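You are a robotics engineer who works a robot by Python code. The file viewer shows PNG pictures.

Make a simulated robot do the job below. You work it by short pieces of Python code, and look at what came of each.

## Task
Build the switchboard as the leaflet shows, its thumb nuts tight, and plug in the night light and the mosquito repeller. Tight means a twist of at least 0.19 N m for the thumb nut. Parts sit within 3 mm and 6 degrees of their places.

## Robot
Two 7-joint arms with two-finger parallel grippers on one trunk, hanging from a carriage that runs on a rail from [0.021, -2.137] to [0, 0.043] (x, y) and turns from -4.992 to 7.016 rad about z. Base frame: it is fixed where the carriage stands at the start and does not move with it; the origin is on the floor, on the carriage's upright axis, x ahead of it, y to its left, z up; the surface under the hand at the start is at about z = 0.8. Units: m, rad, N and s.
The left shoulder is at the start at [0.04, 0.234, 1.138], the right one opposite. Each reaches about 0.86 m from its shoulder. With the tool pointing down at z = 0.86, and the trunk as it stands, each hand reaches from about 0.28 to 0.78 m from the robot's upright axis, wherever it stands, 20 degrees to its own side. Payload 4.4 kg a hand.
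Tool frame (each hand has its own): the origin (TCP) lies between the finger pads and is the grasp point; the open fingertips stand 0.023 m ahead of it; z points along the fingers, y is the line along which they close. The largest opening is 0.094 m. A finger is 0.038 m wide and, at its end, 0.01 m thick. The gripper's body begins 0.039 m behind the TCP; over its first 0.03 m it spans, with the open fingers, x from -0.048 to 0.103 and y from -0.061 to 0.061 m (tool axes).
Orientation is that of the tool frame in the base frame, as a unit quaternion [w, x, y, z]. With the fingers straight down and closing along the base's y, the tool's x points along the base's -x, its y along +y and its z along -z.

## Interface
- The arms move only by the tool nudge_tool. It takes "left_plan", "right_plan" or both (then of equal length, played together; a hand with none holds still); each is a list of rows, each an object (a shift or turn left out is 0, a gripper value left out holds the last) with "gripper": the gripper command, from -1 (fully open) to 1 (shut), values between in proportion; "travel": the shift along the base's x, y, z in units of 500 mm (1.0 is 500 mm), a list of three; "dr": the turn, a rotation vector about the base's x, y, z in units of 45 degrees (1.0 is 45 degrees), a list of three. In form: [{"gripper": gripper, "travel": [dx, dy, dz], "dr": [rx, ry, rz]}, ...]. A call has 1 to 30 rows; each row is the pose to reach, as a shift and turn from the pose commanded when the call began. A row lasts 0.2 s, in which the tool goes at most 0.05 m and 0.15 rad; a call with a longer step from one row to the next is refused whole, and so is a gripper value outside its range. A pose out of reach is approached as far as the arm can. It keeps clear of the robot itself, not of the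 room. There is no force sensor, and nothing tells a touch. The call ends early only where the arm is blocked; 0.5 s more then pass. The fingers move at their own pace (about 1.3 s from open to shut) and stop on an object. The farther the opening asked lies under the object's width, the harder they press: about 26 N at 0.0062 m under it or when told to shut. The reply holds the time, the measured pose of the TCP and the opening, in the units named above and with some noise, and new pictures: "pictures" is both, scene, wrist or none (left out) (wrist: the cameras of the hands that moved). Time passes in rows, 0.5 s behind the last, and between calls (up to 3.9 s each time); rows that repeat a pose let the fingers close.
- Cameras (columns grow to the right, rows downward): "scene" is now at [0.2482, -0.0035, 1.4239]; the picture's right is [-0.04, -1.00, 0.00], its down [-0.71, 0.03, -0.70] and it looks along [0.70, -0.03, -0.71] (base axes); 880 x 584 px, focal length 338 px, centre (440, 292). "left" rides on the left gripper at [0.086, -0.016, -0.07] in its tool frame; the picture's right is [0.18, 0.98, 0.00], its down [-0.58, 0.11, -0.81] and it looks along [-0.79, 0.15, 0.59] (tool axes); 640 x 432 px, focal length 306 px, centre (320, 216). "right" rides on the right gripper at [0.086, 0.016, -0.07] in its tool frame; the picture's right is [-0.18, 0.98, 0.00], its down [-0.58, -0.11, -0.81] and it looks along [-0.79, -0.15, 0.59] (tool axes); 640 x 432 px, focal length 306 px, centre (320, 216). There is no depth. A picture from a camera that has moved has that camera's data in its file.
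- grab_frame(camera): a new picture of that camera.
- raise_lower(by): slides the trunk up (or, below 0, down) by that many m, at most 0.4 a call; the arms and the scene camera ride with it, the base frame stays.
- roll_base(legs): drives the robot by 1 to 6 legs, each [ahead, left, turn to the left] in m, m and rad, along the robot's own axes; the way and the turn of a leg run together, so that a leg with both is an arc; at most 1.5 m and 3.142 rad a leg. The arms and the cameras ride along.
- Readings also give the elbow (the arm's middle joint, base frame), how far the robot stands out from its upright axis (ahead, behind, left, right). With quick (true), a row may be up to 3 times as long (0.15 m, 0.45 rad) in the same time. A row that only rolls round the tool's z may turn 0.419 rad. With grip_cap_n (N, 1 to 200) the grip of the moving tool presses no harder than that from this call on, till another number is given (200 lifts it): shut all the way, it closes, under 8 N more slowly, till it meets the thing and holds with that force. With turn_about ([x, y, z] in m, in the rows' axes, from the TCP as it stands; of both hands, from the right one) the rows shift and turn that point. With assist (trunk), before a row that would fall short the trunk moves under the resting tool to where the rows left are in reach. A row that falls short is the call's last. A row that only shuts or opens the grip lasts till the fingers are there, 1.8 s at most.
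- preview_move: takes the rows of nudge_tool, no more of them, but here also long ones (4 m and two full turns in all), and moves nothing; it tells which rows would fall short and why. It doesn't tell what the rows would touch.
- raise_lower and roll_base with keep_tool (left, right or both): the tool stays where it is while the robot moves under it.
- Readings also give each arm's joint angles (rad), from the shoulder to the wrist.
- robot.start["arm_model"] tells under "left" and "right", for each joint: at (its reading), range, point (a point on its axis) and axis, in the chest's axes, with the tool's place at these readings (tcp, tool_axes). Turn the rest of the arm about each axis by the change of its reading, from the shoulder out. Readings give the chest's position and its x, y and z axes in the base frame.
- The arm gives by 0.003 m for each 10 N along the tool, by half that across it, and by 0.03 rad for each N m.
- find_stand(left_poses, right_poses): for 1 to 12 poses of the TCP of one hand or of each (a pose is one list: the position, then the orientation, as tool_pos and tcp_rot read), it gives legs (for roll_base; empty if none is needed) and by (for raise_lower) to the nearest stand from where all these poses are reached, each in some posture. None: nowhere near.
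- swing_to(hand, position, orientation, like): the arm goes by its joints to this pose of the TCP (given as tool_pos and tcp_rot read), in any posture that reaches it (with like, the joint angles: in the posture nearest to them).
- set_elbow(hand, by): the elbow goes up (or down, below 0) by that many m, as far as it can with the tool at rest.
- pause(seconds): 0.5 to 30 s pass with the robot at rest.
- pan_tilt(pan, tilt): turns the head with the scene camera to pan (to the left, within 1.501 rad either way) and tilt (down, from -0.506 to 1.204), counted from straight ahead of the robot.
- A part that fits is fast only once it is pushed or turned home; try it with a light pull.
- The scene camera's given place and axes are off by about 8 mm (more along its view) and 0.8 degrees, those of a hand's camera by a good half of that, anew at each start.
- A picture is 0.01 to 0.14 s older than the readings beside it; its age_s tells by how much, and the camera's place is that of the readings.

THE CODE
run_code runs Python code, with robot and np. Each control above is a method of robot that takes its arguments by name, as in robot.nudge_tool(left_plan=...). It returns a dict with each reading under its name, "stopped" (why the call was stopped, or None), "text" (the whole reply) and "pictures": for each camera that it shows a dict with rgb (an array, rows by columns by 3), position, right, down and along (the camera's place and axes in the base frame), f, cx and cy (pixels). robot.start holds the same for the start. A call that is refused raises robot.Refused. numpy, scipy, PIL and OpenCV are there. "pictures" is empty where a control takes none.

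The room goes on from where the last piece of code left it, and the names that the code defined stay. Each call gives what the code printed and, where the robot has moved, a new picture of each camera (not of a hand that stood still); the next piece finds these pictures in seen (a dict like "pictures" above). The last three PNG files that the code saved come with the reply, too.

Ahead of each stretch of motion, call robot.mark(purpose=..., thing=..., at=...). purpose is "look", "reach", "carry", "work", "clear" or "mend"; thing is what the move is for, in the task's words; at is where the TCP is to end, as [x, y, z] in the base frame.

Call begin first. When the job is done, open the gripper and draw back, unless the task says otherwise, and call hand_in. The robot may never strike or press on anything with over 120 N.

Request:
begin()

```text
The code runs in /workdir/runs/start0.
clock: 0.0
left_tool_pos: [0.53, 0.2194, 1.1374]
left_tcp_rot: [0.0, 0.0, 1.0, 0.0]
left_width: 0.0939
left_joint angles: [1.599, 0.689, -1.143, 1.676, 1.644, -2.011, 1.007]
left_elbow: [0.3473, 0.447, 1.1581]
right_tool_pos: [0.5917, -0.1892, 1.1145]
right_tcp_rot: [0.0, 0.0, 1.0, 0.0]
right_width: 0.0939
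right_joint angles: [1.541, 0.525, -1.108, 1.431, 1.475, -2.011, 0.878]
right_elbow: [0.3802, -0.3986, 1.1418]
trunk travel left (down, up): [-0.275, 0.495]
robot x, y, heading: [-0.0006, 0.0022, -0.002]
stands out: [0.646, 0.094, 0.532, 0.481]
chest position: [-0.0, 0.0003, 1.1372]
chest axes: [[1.0, 0.0, 0.0], [0.0, 1.0, 0.0], [0.0, 0.0, 1.0]]
head pan, tilt: [-0.04, 0.792]
at 0 s; pictures: scene, right, left
```

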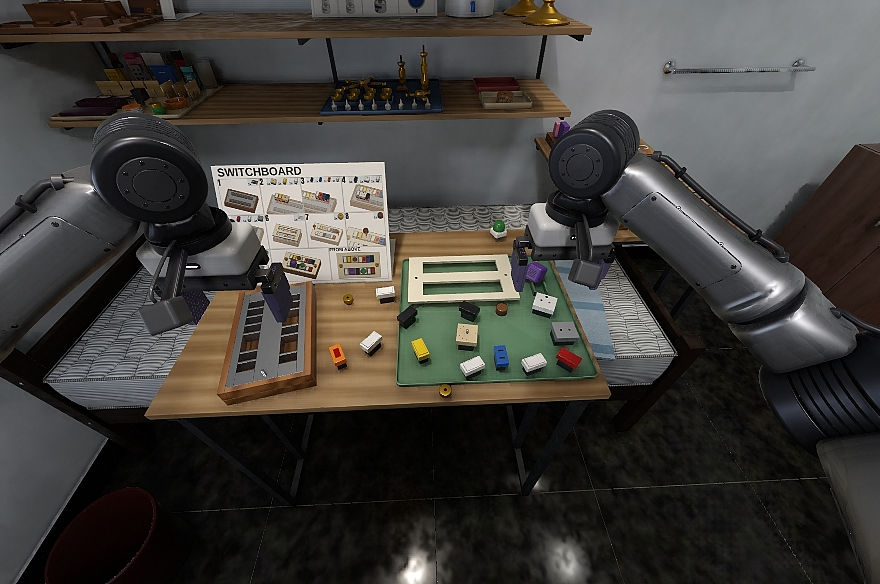

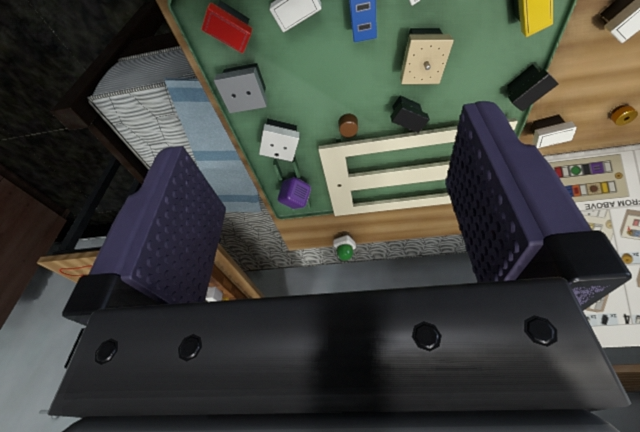

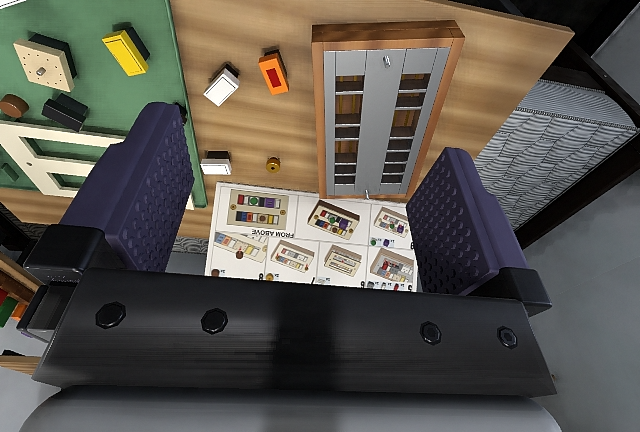

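```python
from PIL import Image
import cv2, json
print(robot.start.keys())
print(json.dumps(robot.start['arm_model'])[:3000])
for k,p in robot.start['pictures'].items():
    print(k,{a:(b if a!='rgb' else b.shape) for a,b in p.items()})
def crop(p,box,s,name):
    im=Image.fromarray(p['rgb']).crop(box)
    im=im.resize((int(im.width*s),int(im.height*s)),Image.LANCZOS); im.save(name)
S=robot.start['pictures']
crop(S['scene'],(200,150,410,295),6,'a.png')
crop(S['scene'],(380,200,630,410),5,'b.png')
crop(S['scene'],(190,260,420,420),5,'c.png')
```

```text
dict_keys(['stopped', 'text', 'clock', 'left_tool_pos', 'left_tcp_rot', 'left_width', 'left_joint angles', 'left_elbow', 'right_tool_pos', 'right_tcp_rot', 'right_width', 'right_joint angles', 'right_elbow', 'trunk travel left (down, up)', 'robot x, y, heading', 'stands out', 'chest position', 'chest axes', 'head pan, tilt', 'pictures', 'arm_model'])
{"left": {"at": [1.5982, 0.68888, -1.14389, 1.67517, 1.64375, -2.0101, 1.00723], "range": [[-1.15192, 2.96706], [-0.40143, 2.56563], [-2.56563, 2.56563], [0.03491, 2.51327], [-2.86234, 2.86234], [-2.00713, 2.00713], [-3.00197, 3.00197]], "point": [[0.04, 0.1614, 0.0], [0.04, 0.2343, 0.0], [0.1267, 0.3058, 0.0024], [0.3467, 0.4505, 0.0214], [0.4229, 0.3882, 0.0677], [0.53, 0.2189, 0.1618], [0.53, 0.2189, 0.1068]], "axis": [[0.0, -1.0, 0.0], [-0.0275, 0.0, 0.9996], [-0.7716, -0.6357, -0.0212], [0.2881, -0.3196, -0.9027], [-0.4836, 0.7651, -0.4252], [-0.8453, -0.5343, 0.0], [0.0001, 0.0, 1.0]], "slides": [false, false, false, false, false, false, false], "tcp": [0.53, 0.2189, -0.0002], "tool_axes": [[-1.0, -0.0002, 0.0001], [-0.0002, 1.0, 0.0], [-0.0001, 0.0, -1.0]]}, "right": {"at": [1.5406, 0.52534, -1.10759, 1.43065, 1.47463, -2.00992, 0.87738], "range": [[-1.15192, 2.96706],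 [-0.40143, 2.56563], [-2.56563, 2.56563], [0.03491, 2.51327], [-2.86234, 2.86234], [-2.00713, 2.00713], [-3.00197, 3.00197]], "point": [[0.04, -0.1614, 0.0], [0.04, -0.2344, 0.0], [0.1372, -0.2907, -0.0029], [0.3783, -0.398, 0.0038], [0.4633, -0.3443, 0.0453], [0.5913, -0.1902, 0.1394], [0.5913, -0.1902, 0.0844]], "axis": [[0.0, -1.0, 0.0], [-0.0302, 0.0, -0.9995], [0.8648, -0.5015, -0.0261], [-0.1969, -0.3865, 0.901], [0.5782, 0.6964, 0.4251], [0.7692, -0.639, 0.0006], [0.0004, -0.0005, -1.0]], "slides": [false, false, false, false, false, false, false], "tcp": [0.5913, -0.1903, -0.0226], "tool_axes": [[-1.0, -0.0001, -0.0004], [-0.0001, 1.0, -0.0005], [0.0004, -0.0005, -1.0]]}}
scene {'position': array([ 0.2482, -0.0035,  1.4239]), 'right': array([-0.0393, -0.9992,  0.    ]), 'down': array([-0.7119,  0.028 , -0.7017]), 'along': array([ 0.7011, -0.0276, -0.7125]), 'f': 337.6, 'cx': 440.0, 'cy': 292.0, 'age_s': 0.101, 'rgb': (584, 880, 3)}
right {'position': array([ 0.5072, -0.1735,  1.1843]), 'right': array([0.1851, 0.9827, 0.0013]), 'down': array([ 0.5811, -0.1104,  0.8063]), 'along': array([ 0.7926, -0.1485, -0.5914]), 'f': 305.5, 'cx': 320.0, 'cy': 216.0, 'age_s': 0.093, 'rgb': (432, 640, 3)}
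left {'position': array([0.4436, 0.2036, 1.208 ]), 'right': array([-1.835e-01,  9.830e-01,  2.000e-04]), 'down': array([0.5799, 0.1081, 0.8075]), 'along': array([ 0.7938,  0.1483, -0.5899]), 'f': 305.5, 'cx': 320.0, 'cy': 216.0, 'age_s': 0.093, 'rgb': (432, 640, 3)}
at 0 s; pictures: a.png, b.png, c.png
```

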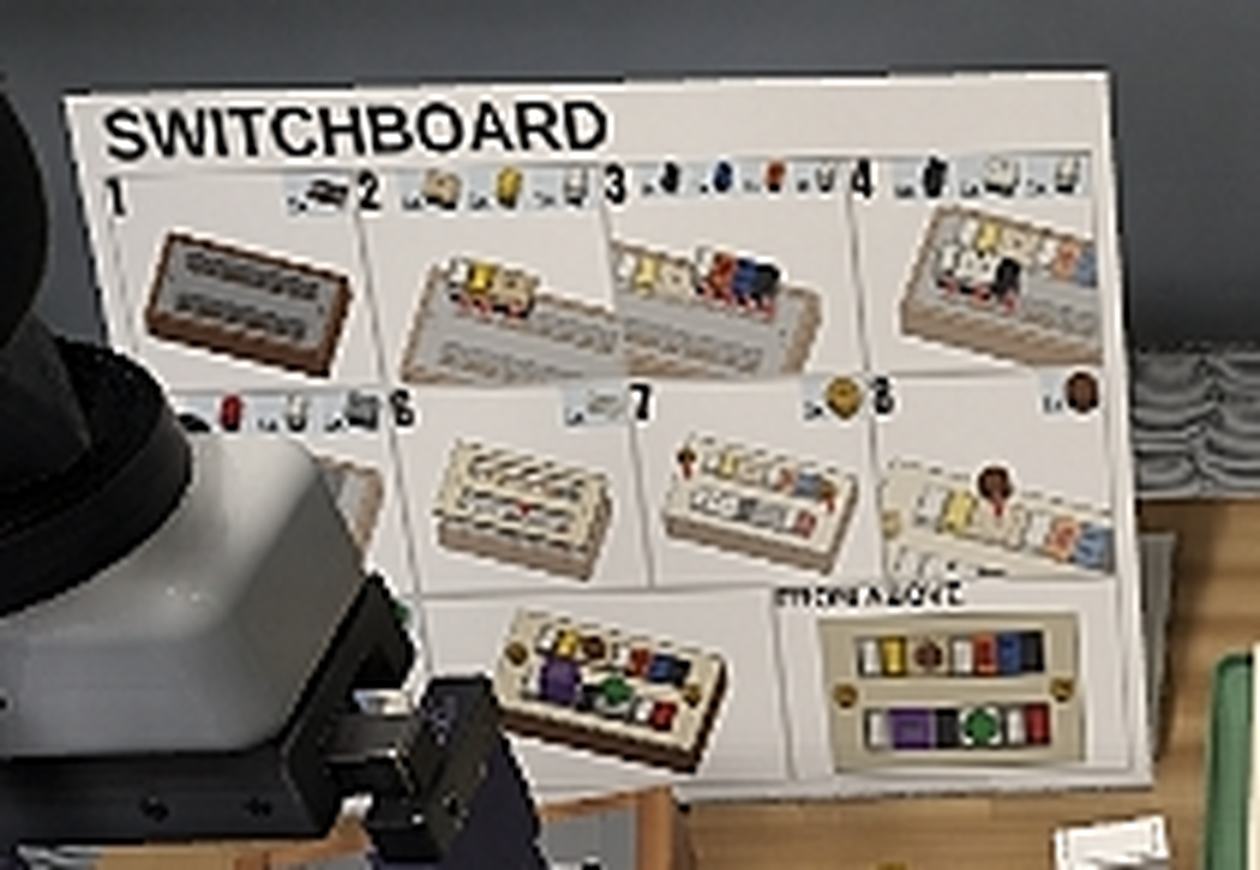

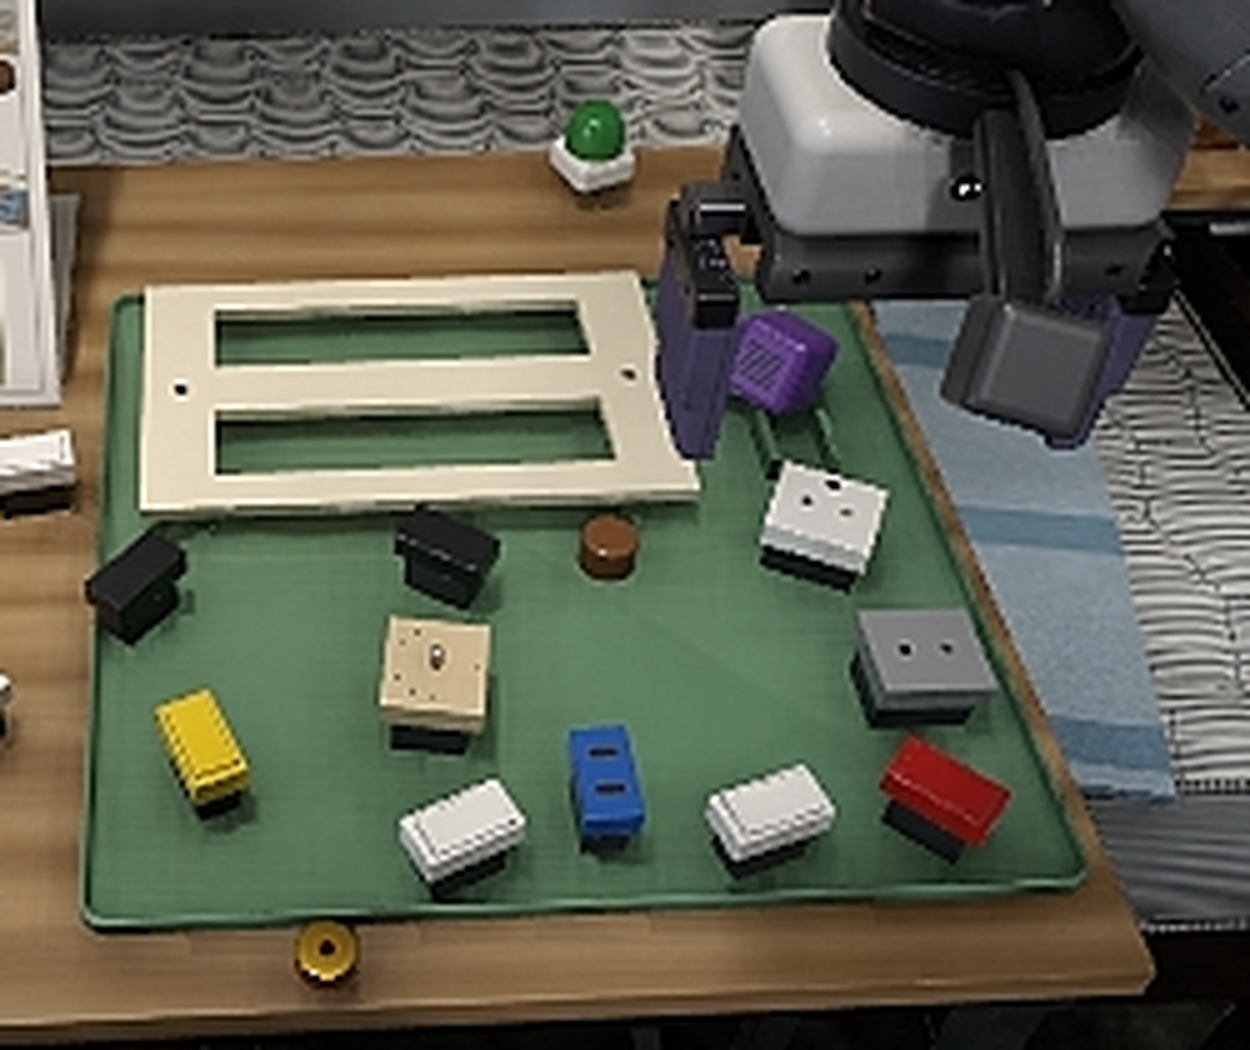

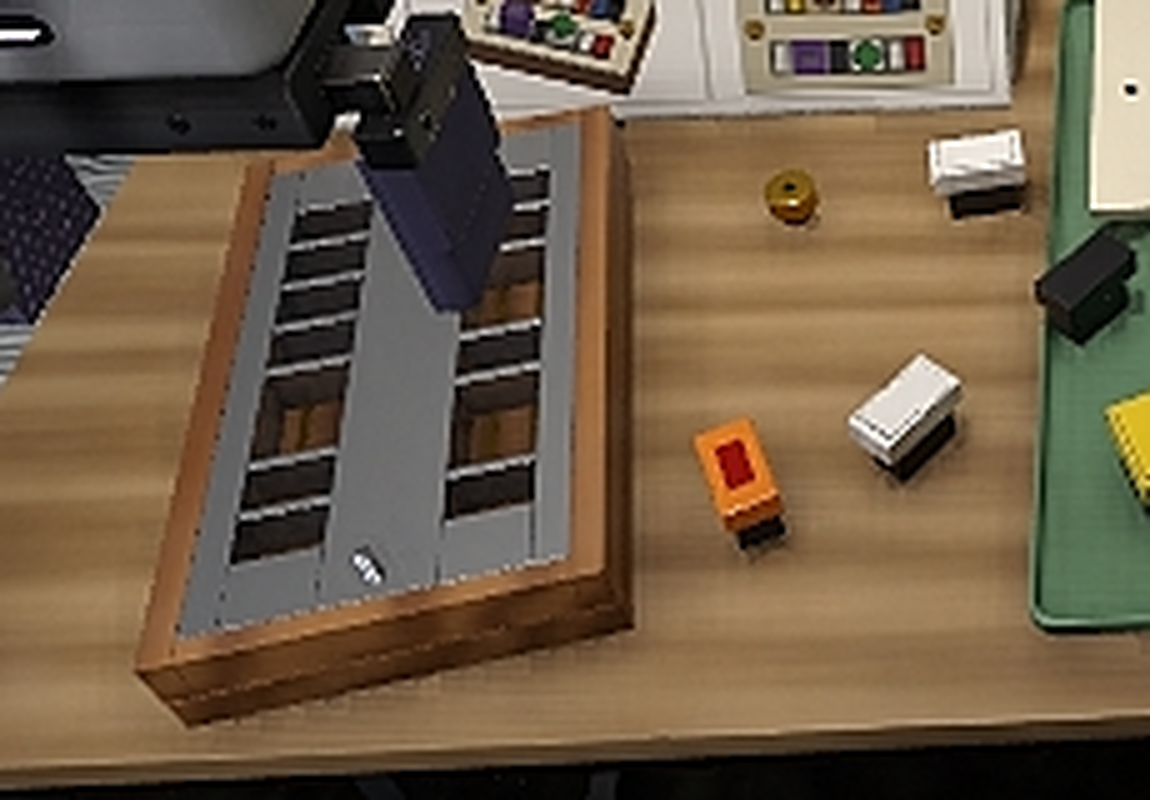

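```python
import time
def grab(cam,n=6):
    ims=[];
    for i in range(n):
        r=robot.grab_frame(camera=cam); p=r['pictures'][cam]; ims.append(p['rgb'].astype(np.float32))
    q=dict(p); q['rgb']=np.clip(np.mean(ims,0)+0.5,0,255).astype(np.uint8); q['std']=np.std(ims,0).mean()
    return q
t=time.time()
P0={c:grab(c) for c in ['scene','left','right']}
print(time.time()-t,[P0[c]['std'] for c in P0])
r=robot.grab_frame(camera='scene'); print(r['text'])
im=Image.fromarray(P0['left']['rgb']).crop((190,170,430,300)).rotate(180); im.resize((1440,780),Image.LANCZOS).save('a.png')
crop(P0['scene'],(200,150,410,295),7,'b.png')
im=Image.fromarray(P0['left']['rgb']).crop((180,0,480,220)).rotate(180); im.resize((1350,990),Image.LANCZOS).save('c.png')
```

```text
9.669424533843994 [np.float32(0.6792261), np.float32(4.3031836), np.float32(4.667375)]
taken
at 0 s; pictures: a.png, b.png, c.png
```

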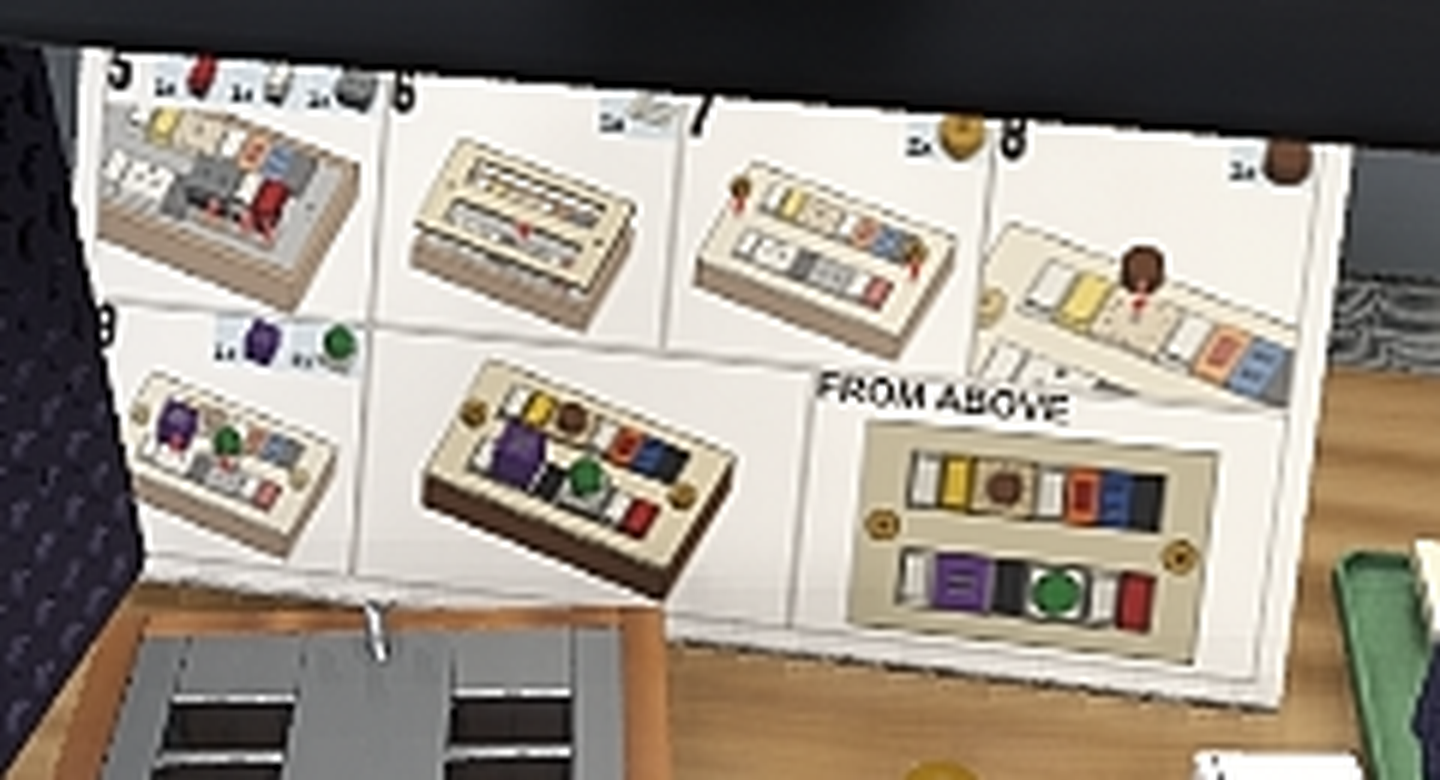

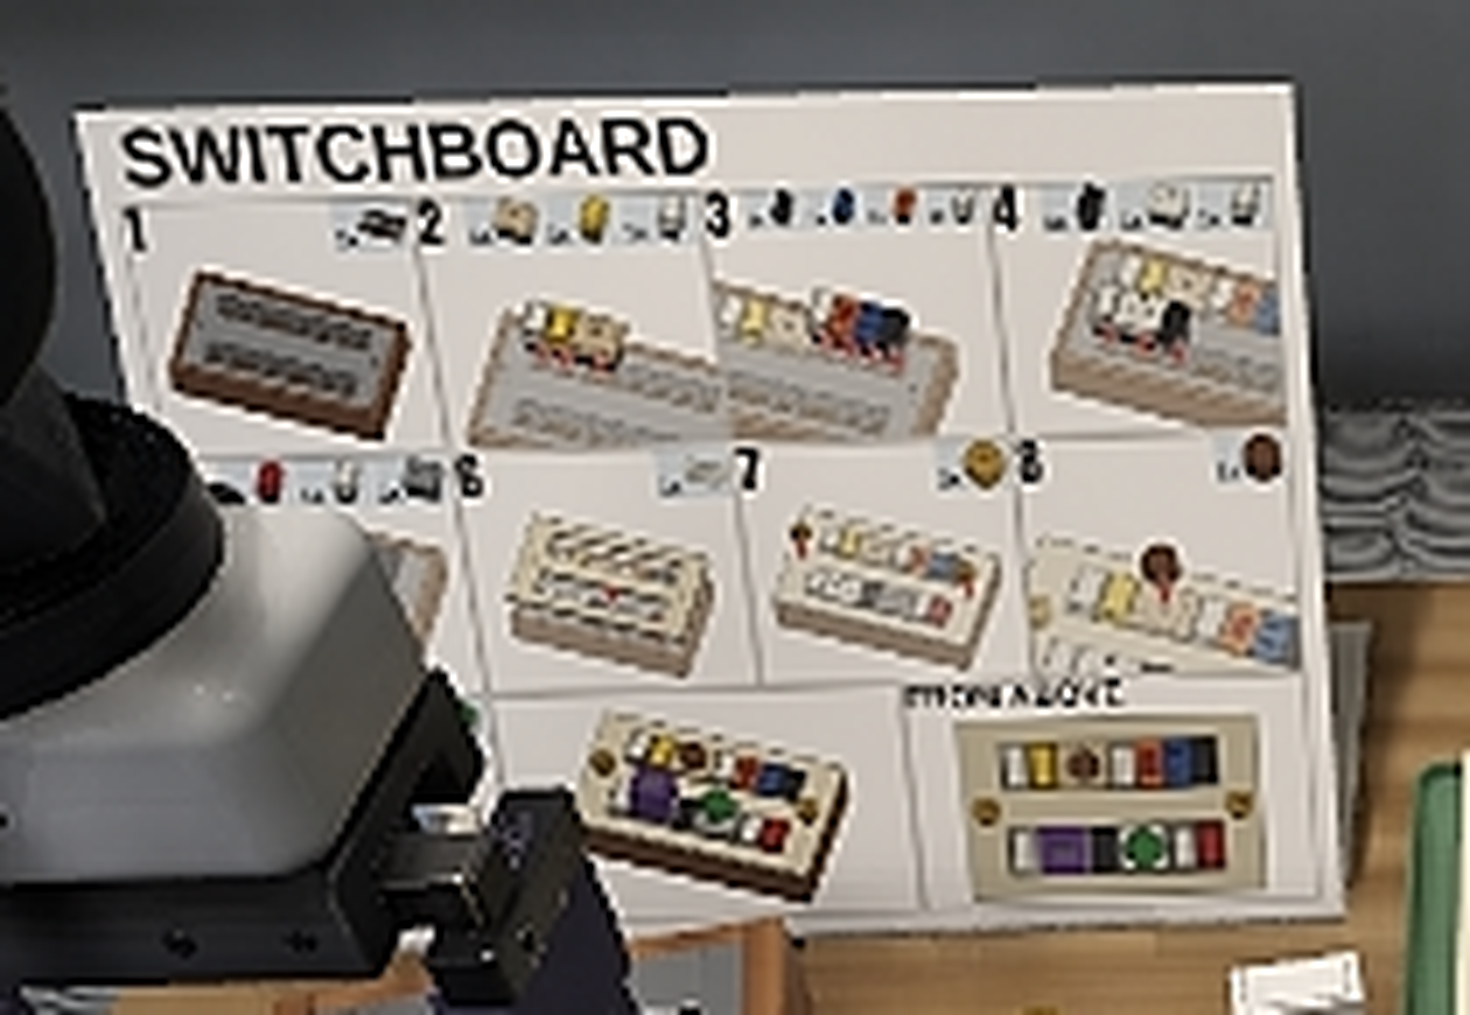

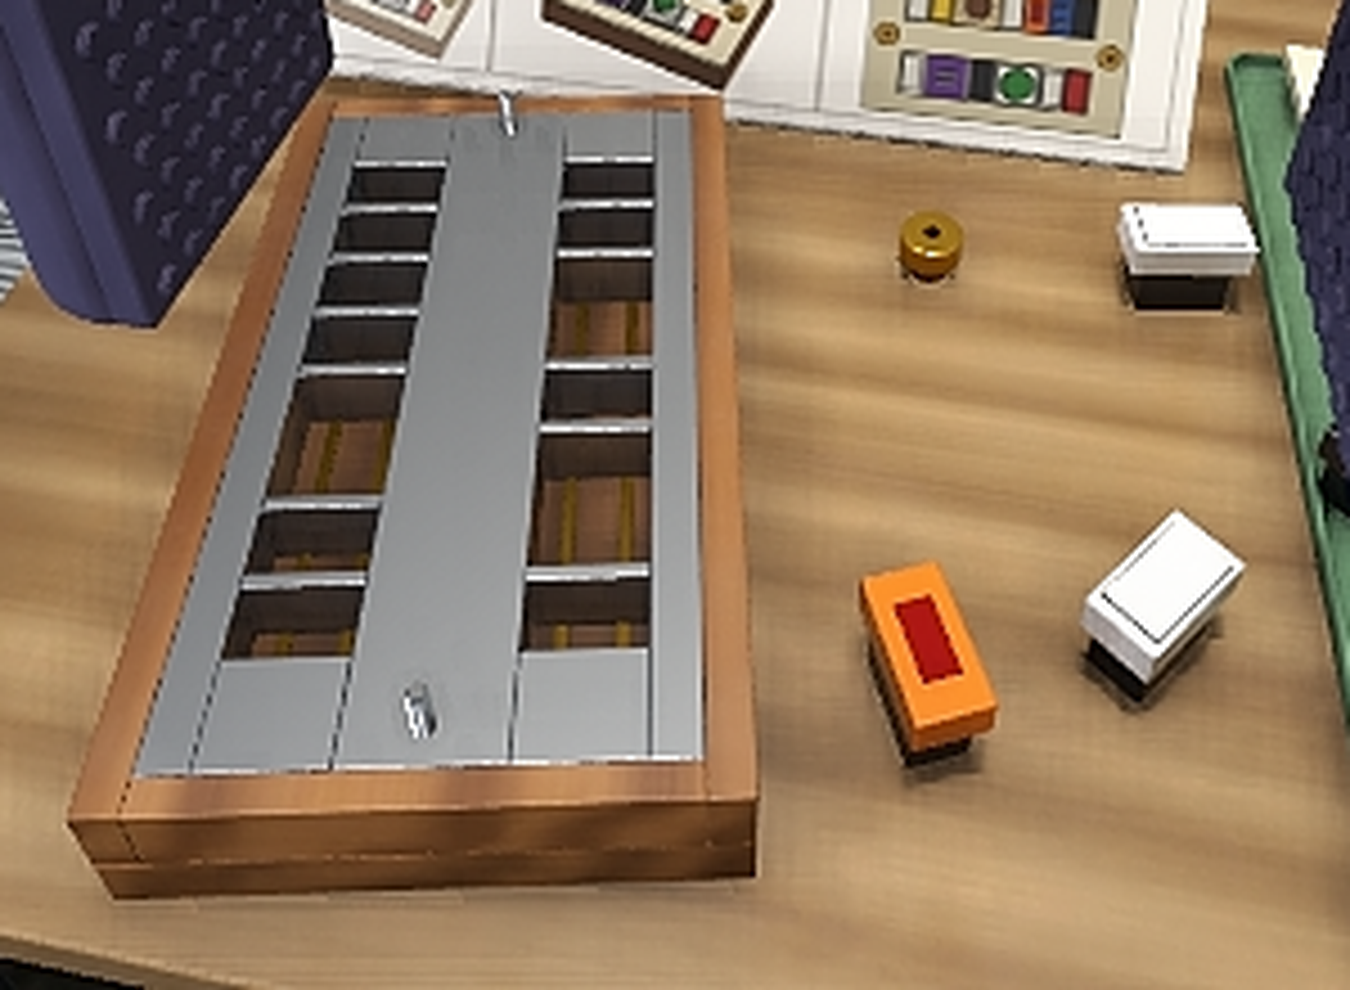

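```python
from scipy.spatial.transform import Rotation as Rot
from scipy.optimize import least_squares
np.set_printoptions(precision=4,suppress=True,linewidth=160)
def camR(p): return np.array([p['right'],p['down'],p['along']],float).T
def proj(p,X):
    X=np.asarray(X,float); c=(X-p['position'])@camR(p)
    return np.stack([p['cx']+p['f']*c[...,0]/c[...,2],p['cy']+p['f']*c[...,1]/c[...,2]],-1)
def ray(p,uv):
    uv=np.asarray(uv,float); d=np.stack([(uv[...,0]-p['cx'])/p['f'],(uv[...,1]-p['cy'])/p['f'],np.ones(uv.shape[:-1])],-1)@camR(p).T
    return d/np.linalg.norm(d,axis=-1,keepdims=True)
def onz(p,uv,z):
    d=ray(p,uv); t=(z-p['position'][2])/d[...,2]; return p['position']+d*t[...,None]
def tri(obs):
    A=np.zeros((3,3));b=np.zeros(3)
    for p,uv in obs:
        d=ray(p,uv);M=np.eye(3)-np.outer(d,d);A+=M;b+=M@p['position']
    X=np.linalg.solve(A,b); return X,[np.round(proj(p,X)-uv,1) for p,uv in obs]
def top(p,z,x0,x1,y0,y1,res=0.0005,grid=0.05,name=None):
    # picture: up=+x, left=+y ; pixel coords are continuous (0,0 = corner)
    xs=np.arange(x1,x0,-res); ys=np.arange(y1,y0,-res)
    X,Y=np.meshgrid(xs,ys,indexing='ij'); uv=proj(p,np.stack([X,Y,np.full_like(X,z)],-1)).astype(np.float32)-0.5
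    im=cv2.remap(p['rgb'],uv[...,0],uv[...,1],cv2.INTER_CUBIC)
    if grid:
        for x in np.arange(np.ceil(x0/grid)*grid,x1,grid):
            r=int(round((x1-x)/res)); cv2.line(im,(0,r),(12,r),(255,0,0),1); cv2.putText(im,'%.3f'%x,(14,r+4),0,0.45,(255,0,0),1)
            for y in np.arange(np.ceil(y0/grid)*grid,y1,grid):
                c=int(round((y1-y)/res)); cv2.drawMarker(im,(c,r),(0,255,255),cv2.MARKER_CROSS,7,1)
        for y in np.arange(np.ceil(y0/grid)*grid,y1,grid):
            c=int(round((y1-y)/res)); cv2.putText(im,'%.3f'%y,(c-20,14),0,0.45,(255,0,0),1)
    if name: Image.fromarray(im).save(name)
    return im
top(P0['scene'],0.83,0.40,1.02,-0.36,0.48,0.0006,name='a.png')
top(P0['right'],0.83,0.48,1.02,-0.36,0.2,0.0005,name='b.png')
top(P0['left'],0.83,0.42,0.85,-0.1,0.45,0.0005,name='c.png')
```

```text
at 0 s; pictures: a.png, b.png, c.png
```

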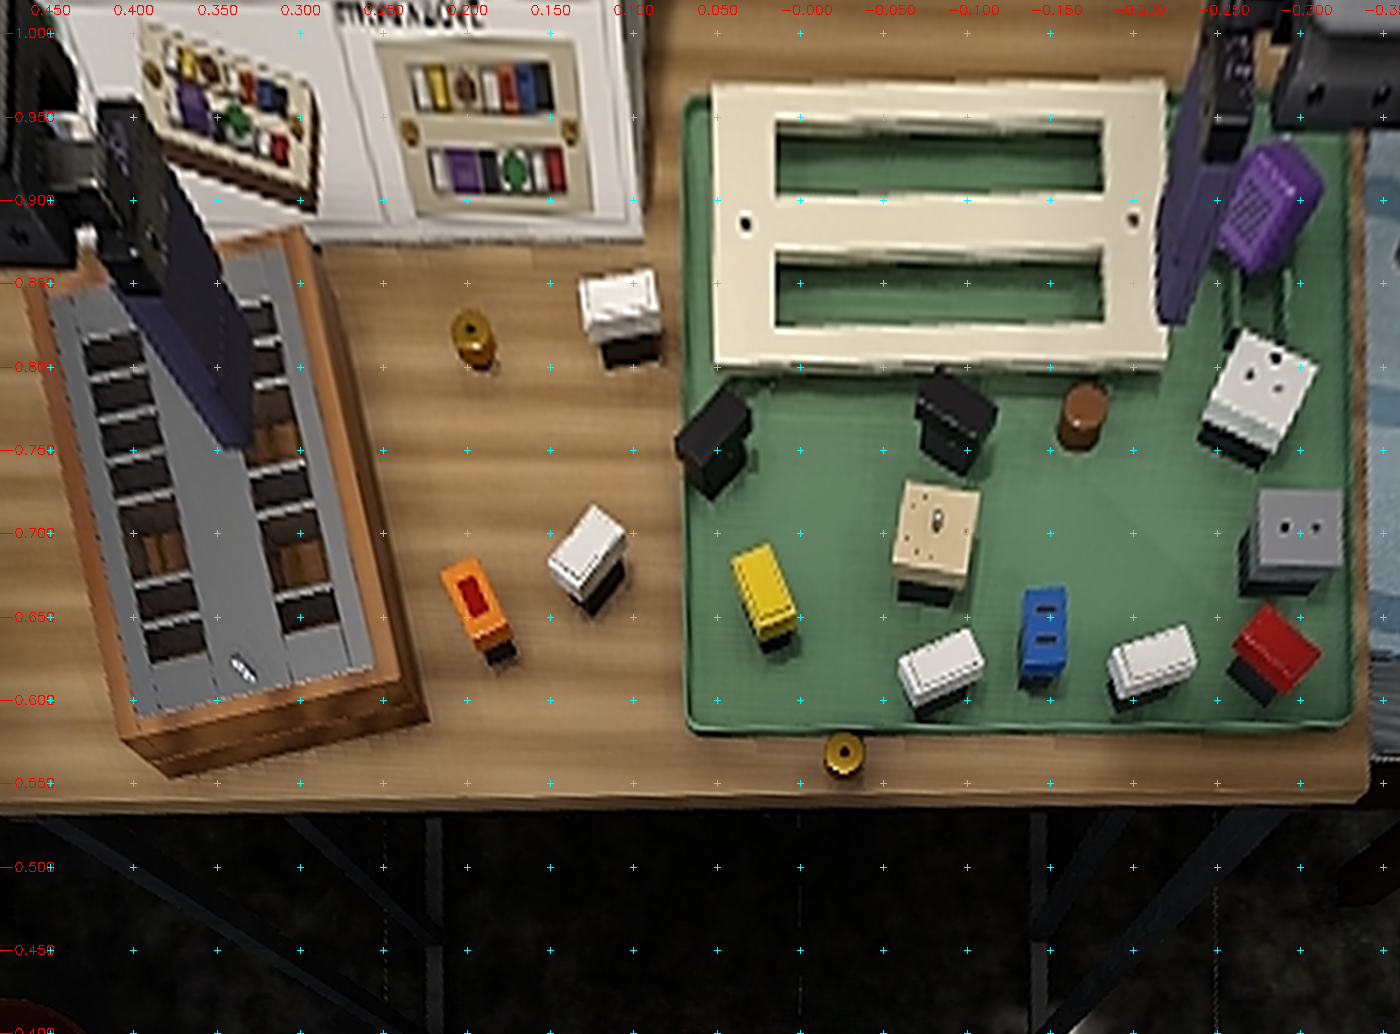

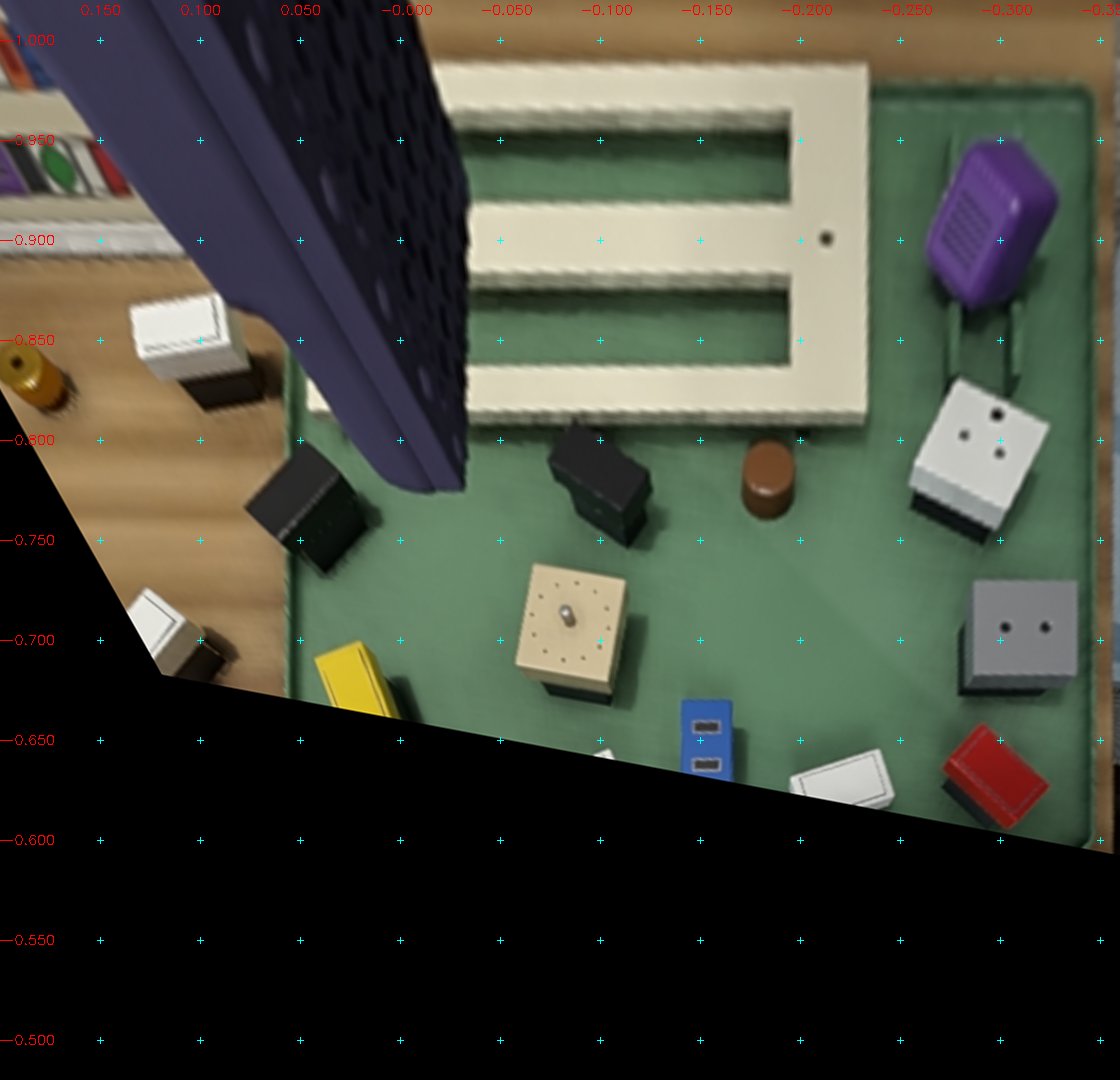

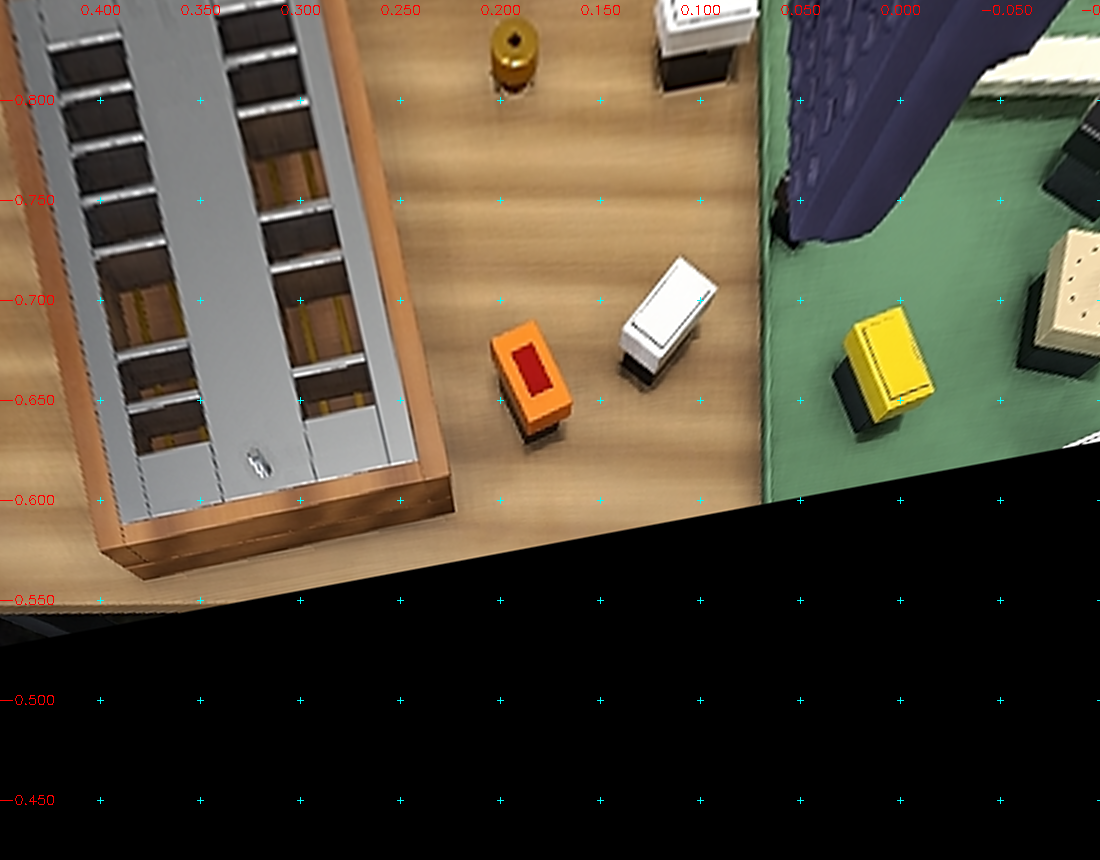

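```python
for i in range(5):
    r=robot.grab_frame(camera='left'); p=r['pictures']['left']; print(p['position'],p['along'],p['right'],p['age_s'])
print(r.keys())
im=Image.fromarray(P0['right']['rgb']).crop((250,100,400,280)).rotate(180); im.resize((1050,1260),Image.LANCZOS).save('a.png')
g=dict(P0['left']); g['rgb']=(255*(P0['left']['rgb']/255.)**0.6).astype(np.uint8)
crop(g,(0,60,640,400),2.2,'b.png')
crop(P0['scene'],(470,205,570,325),10,'c.png')
```

```text
[0.4436 0.2036 1.208 ] [ 0.7938  0.1483 -0.5899] [-0.1835  0.983   0.0002] 0.093
[0.4436 0.2036 1.208 ] [ 0.7938  0.1483 -0.5899] [-0.1835  0.983   0.0002] 0.093
[0.4436 0.2036 1.208 ] [ 0.7938  0.1483 -0.5899] [-0.1835  0.983   0.0002] 0.093
[0.4436 0.2036 1.208 ] [ 0.7938  0.1483 -0.5899] [-0.1835  0.983   0.0002] 0.093
[0.4436 0.2036 1.208 ] [ 0.7938  0.1483 -0.5899] [-0.1835  0.983   0.0002] 0.093
dict_keys(['stopped', 'text', 'taken', 'pictures'])
at 0 s; pictures: a.png, b.png, c.png
```

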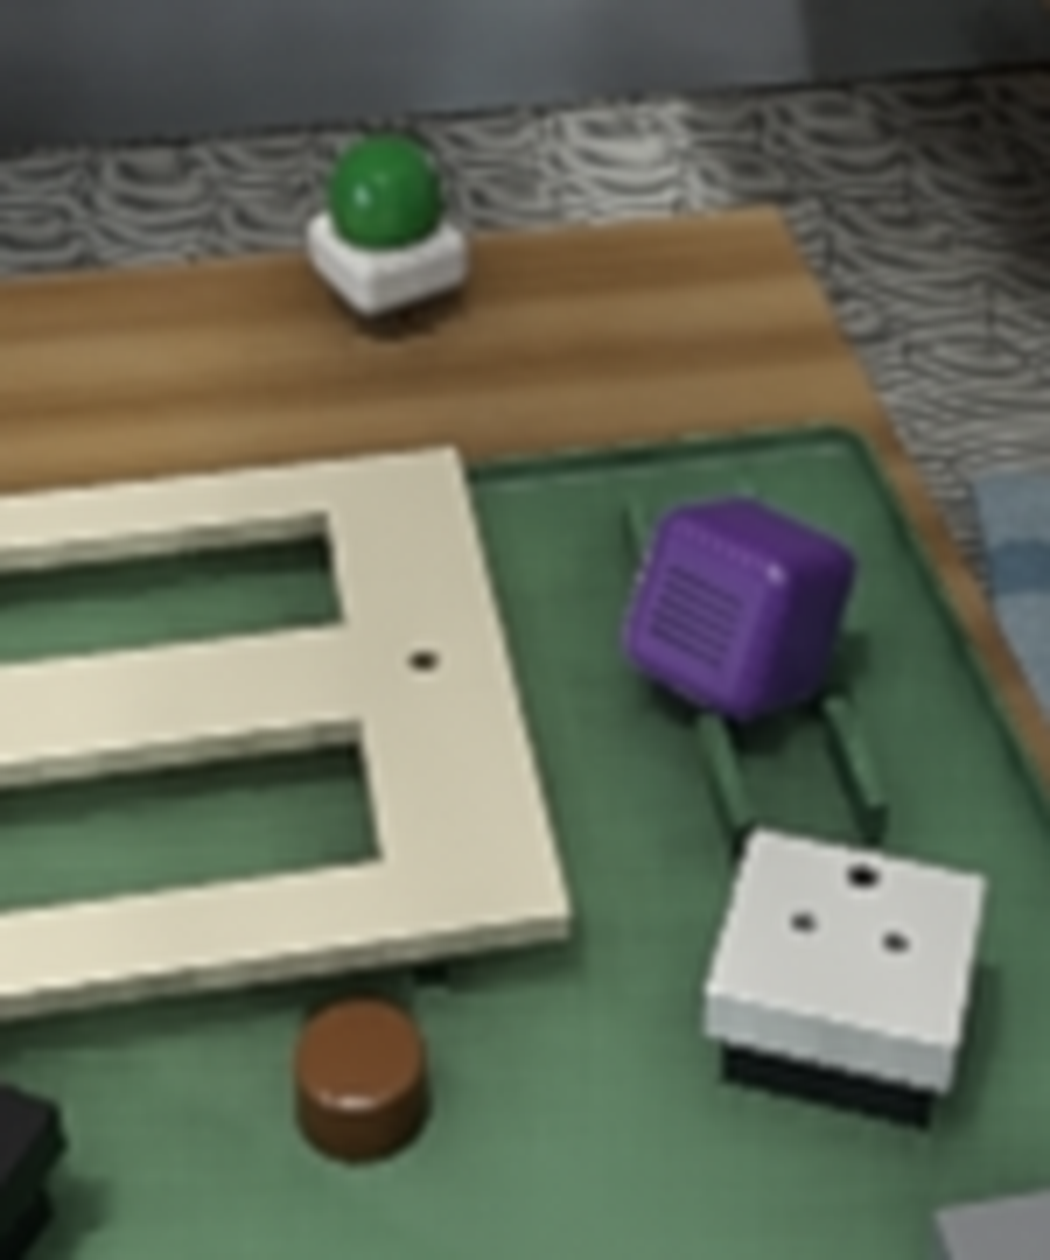

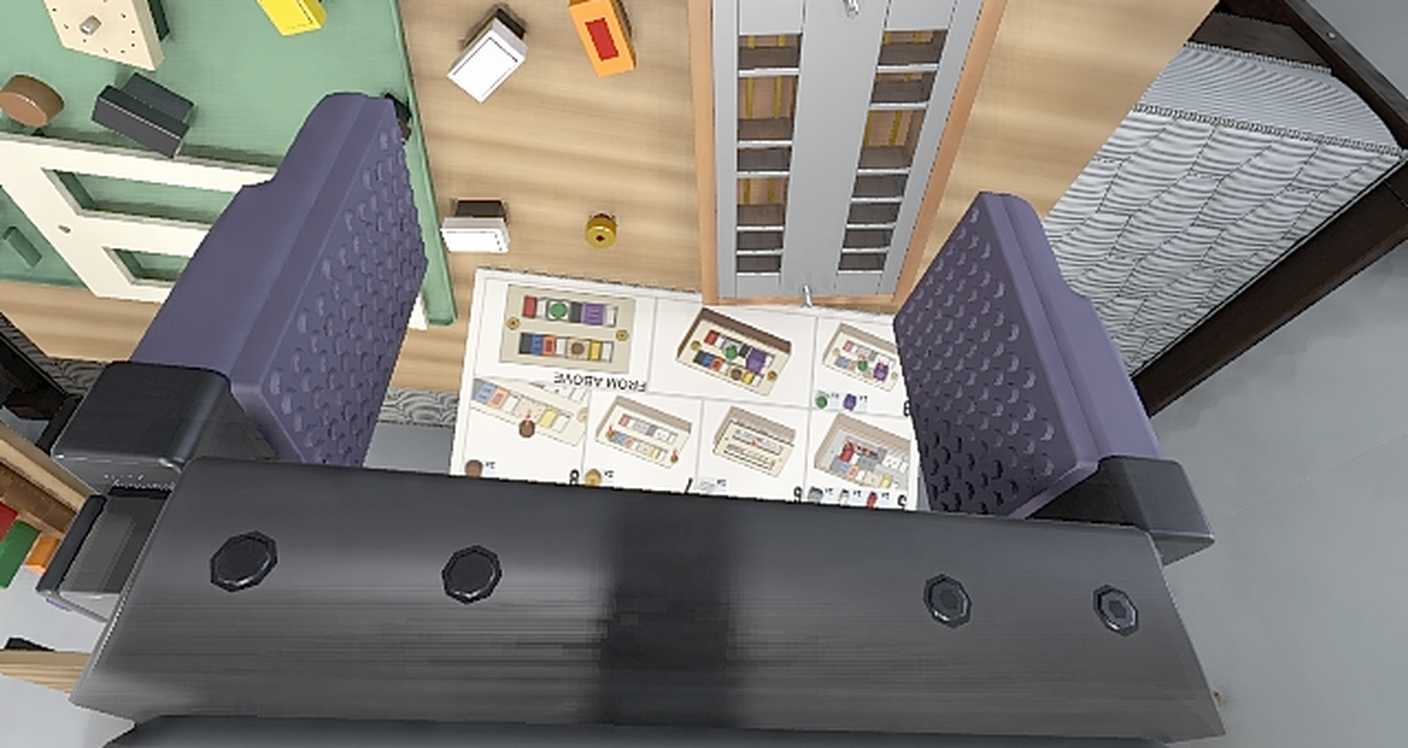

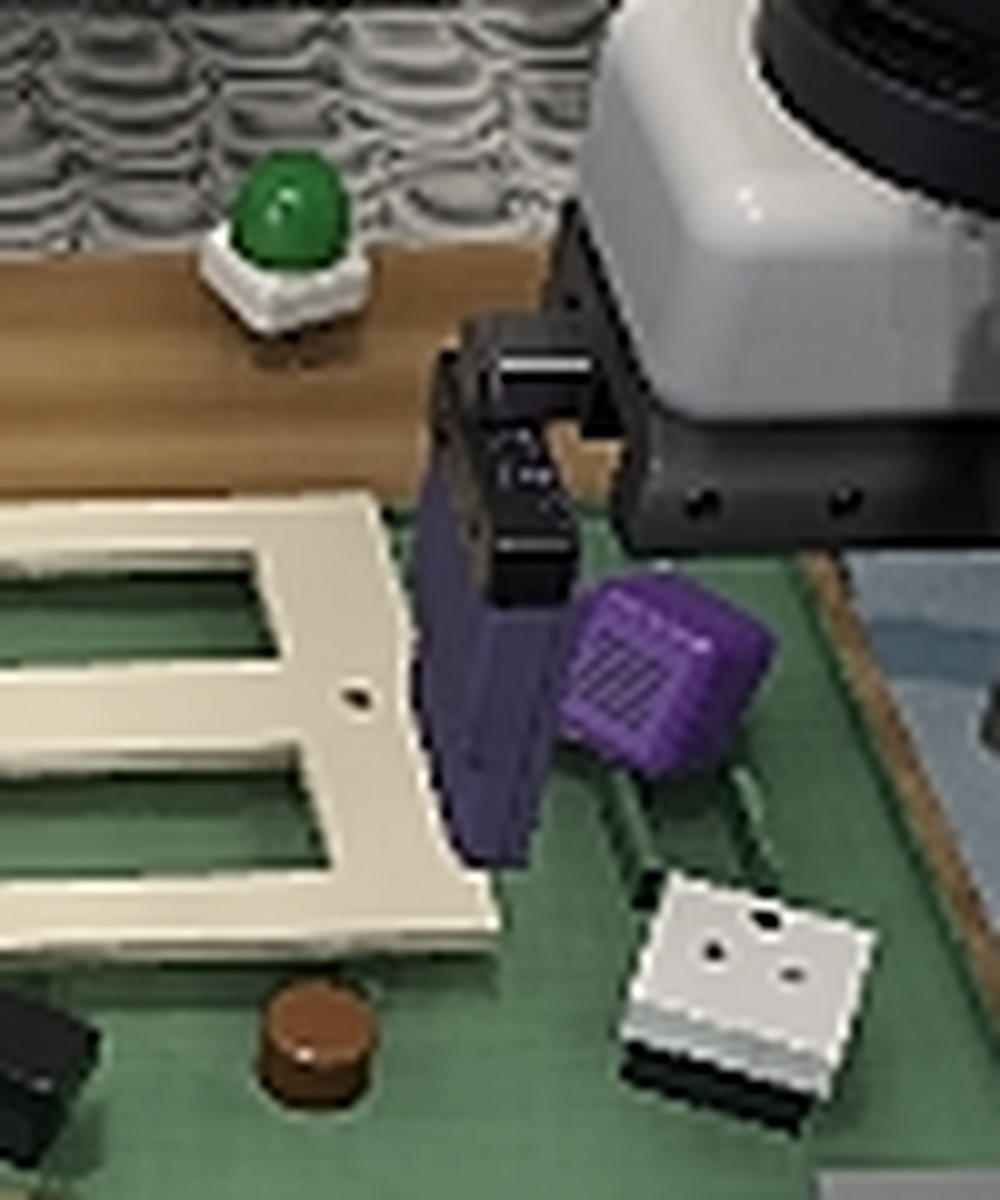

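```python
s,l,rr=P0['scene'],P0['left'],P0['right']
def L(u,v): return np.array([480-u/4.5,220-v/4.5])   # from rotated crop c
def Sc(u,v): return np.array([190+u/5,260+v/5])
def Sb(u,v): return np.array([380+u/5,200+v/5])
pts={'box NL top':[(s,Sc(135,670)),(l,L(68,820))],'box NR top':[(s,Sc(605,566)),(l,L(757,796))],'box FR top':[(s,Sc(611,106)),(l,L(722,97))],
'box NL bot':[(s,Sc(188,727)),(l,L(113,898))],'box NR bot':[(s,Sc(633,627)),(l,L(755,877))],
'nut hole':[(s,Sc(790,187)),(l,L(932,231))],'orange':[(s,Sc(734,463)),(l,L(928,637))],
'leaf BR':[(s,Sc(1012,104)),(l,L(1187,171))],
'leaf 8':[(s,np.array([200+1020/7,150+460/7])),(l,np.array([430-1015/6,300-138/6]))],
'dome':[(s,np.array([470+29.1,205+21.0])),(rr,np.array([400-385/7,280-190/7]))],
'plate hole':[(s,np.array([470+35.6,205+69.7])),(rr,np.array([400-423/7,280-660/7]))],
'earth':[(s,np.array([470+76.6,205+91.8])),(rr,np.array([400-862/7,280-876/7]))],
'rep':[(s,np.array([470+70.0,205+64.4])),(rr,np.array([400-775/7,280-572/7]))],
}
for k,o in pts.items(): print(k,*tri(o))
AM=robot.start['arm_model']
def fk(q,hand='left'):
    m=AM[hand]; R=np.eye(3); t=np.zeros(3); pts=[];axs=[]
    for i in range(7):
        p=R@np.array(m['point'][i])+t; a=R@np.array(m['axis'][i]); a/=np.linalg.norm(a); pts.append(p);axs.append(a)
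        Ri=Rot.from_rotvec(a*(q[i]-m['at'][i])).as_matrix(); R=Ri@R; t=Ri@(t-p)+p
    return R@np.array(m['tcp'])+t, R@np.array(m['tool_axes']).T, np.array(pts), np.array(axs)
for q4 in [0.035,0.1,0.2,0.3,0.5,0.7,1.0]:
    q=np.array(AM['left']['at']);q[3]=q4; _,_,p,_=fk(q); print(q4,np.linalg.norm(p[5]-p[1]))
print(robot.start['left_tcp_rot'],robot.start['left_tool_pos'])
print(robot.start['text'])
```

```text
box NL top [0.5654 0.3899 0.8534] [array([ 1.5, -0.7]), array([ 2.3, -0.9])]
box NR top [0.5949 0.2242 0.8667] [array([ 0.6, -1. ]), array([ 1.1, -1.9])]
box FR top [0.8398 0.2765 0.874 ] [array([-0.3, -0.8]), array([-0.2, -1.2])]
box NL bot [0.5655 0.3908 0.8084] [array([ 1.3, -0.7]), array([ 2.1, -1. ])]
box NR bot [0.5942 0.2243 0.8237] [array([ 0.7, -1.2]), array([ 1.3, -2.2])]
nut hole [0.8113 0.1932 0.8456] [array([-0.1, -1. ]), array([ 0. , -1.5])]
orange [0.6448 0.1864 0.8604] [array([ 0.4, -1.3]), array([ 0.8, -2.3])]
leaf BR [0.8804 0.0939 0.8301] [array([-0.1, -0.8]), array([-0.1, -1.2])]
leaf 8 [0.9478 0.1928 0.9796] [array([0.1, 0.1]), array([0.1, 0.2])]
dome [ 1.1179 -0.2251  0.8323] [array([ 1.8, -2.4]), array([ 2. , -3.4])]
plate hole [ 0.9498 -0.2175  0.7801] [array([ 0.2, -1.7]), array([-0. , -2.4])]
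earth [ 0.9045 -0.3353  0.7246] [array([0.1, 0.1]), array([0.1, 0.2])]
rep [ 0.982  -0.3276  0.7682] [array([ 0.5, -1.7]), array([ 0.4, -2.4])]
0.035 0.7010747212656979
0.1 0.7023401449990356
0.2 0.7028452832363578
0.3 0.7016021568481993
0.5 0.6938881465575856
0.7 0.6792763496980471
1.0 0.6447686868063893
[0.0, 0.0, 1.0, 0.0] [0.53, 0.2194, 1.1374]
clock: 0.0
left_tool_pos: [0.53, 0.2194, 1.1374]
left_tcp_rot: [0.0, 0.0, 1.0, 0.0]
left_width: 0.0939
left_joint angles: [1.599, 0.689, -1.143, 1.676, 1.644, -2.011, 1.007]
left_elbow: [0.3473, 0.447, 1.1581]
right_tool_pos: [0.5917, -0.1892, 1.1145]
right_tcp_rot: [0.0, 0.0, 1.0, 0.0]
right_width: 0.0939
right_joint angles: [1.541, 0.525, -1.108, 1.431, 1.475, -2.011, 0.878]
right_elbow: [0.3802, -0.3986, 1.1418]
trunk travel left (down, up): [-0.275, 0.495]
robot x, y, heading: [-0.0006, 0.0022, -0.002]
stands out: [0.646, 0.094, 0.532, 0.481]
chest position: [-0.0, 0.0003, 1.1372]
chest axes: [[1.0, 0.0, 0.0], [0.0, 1.0, 0.0], [0.0, 0.0, 1.0]]
head pan, tilt: [-0.04, 0.792]
at 0 s; pictures: none, as the robot has not moved
```

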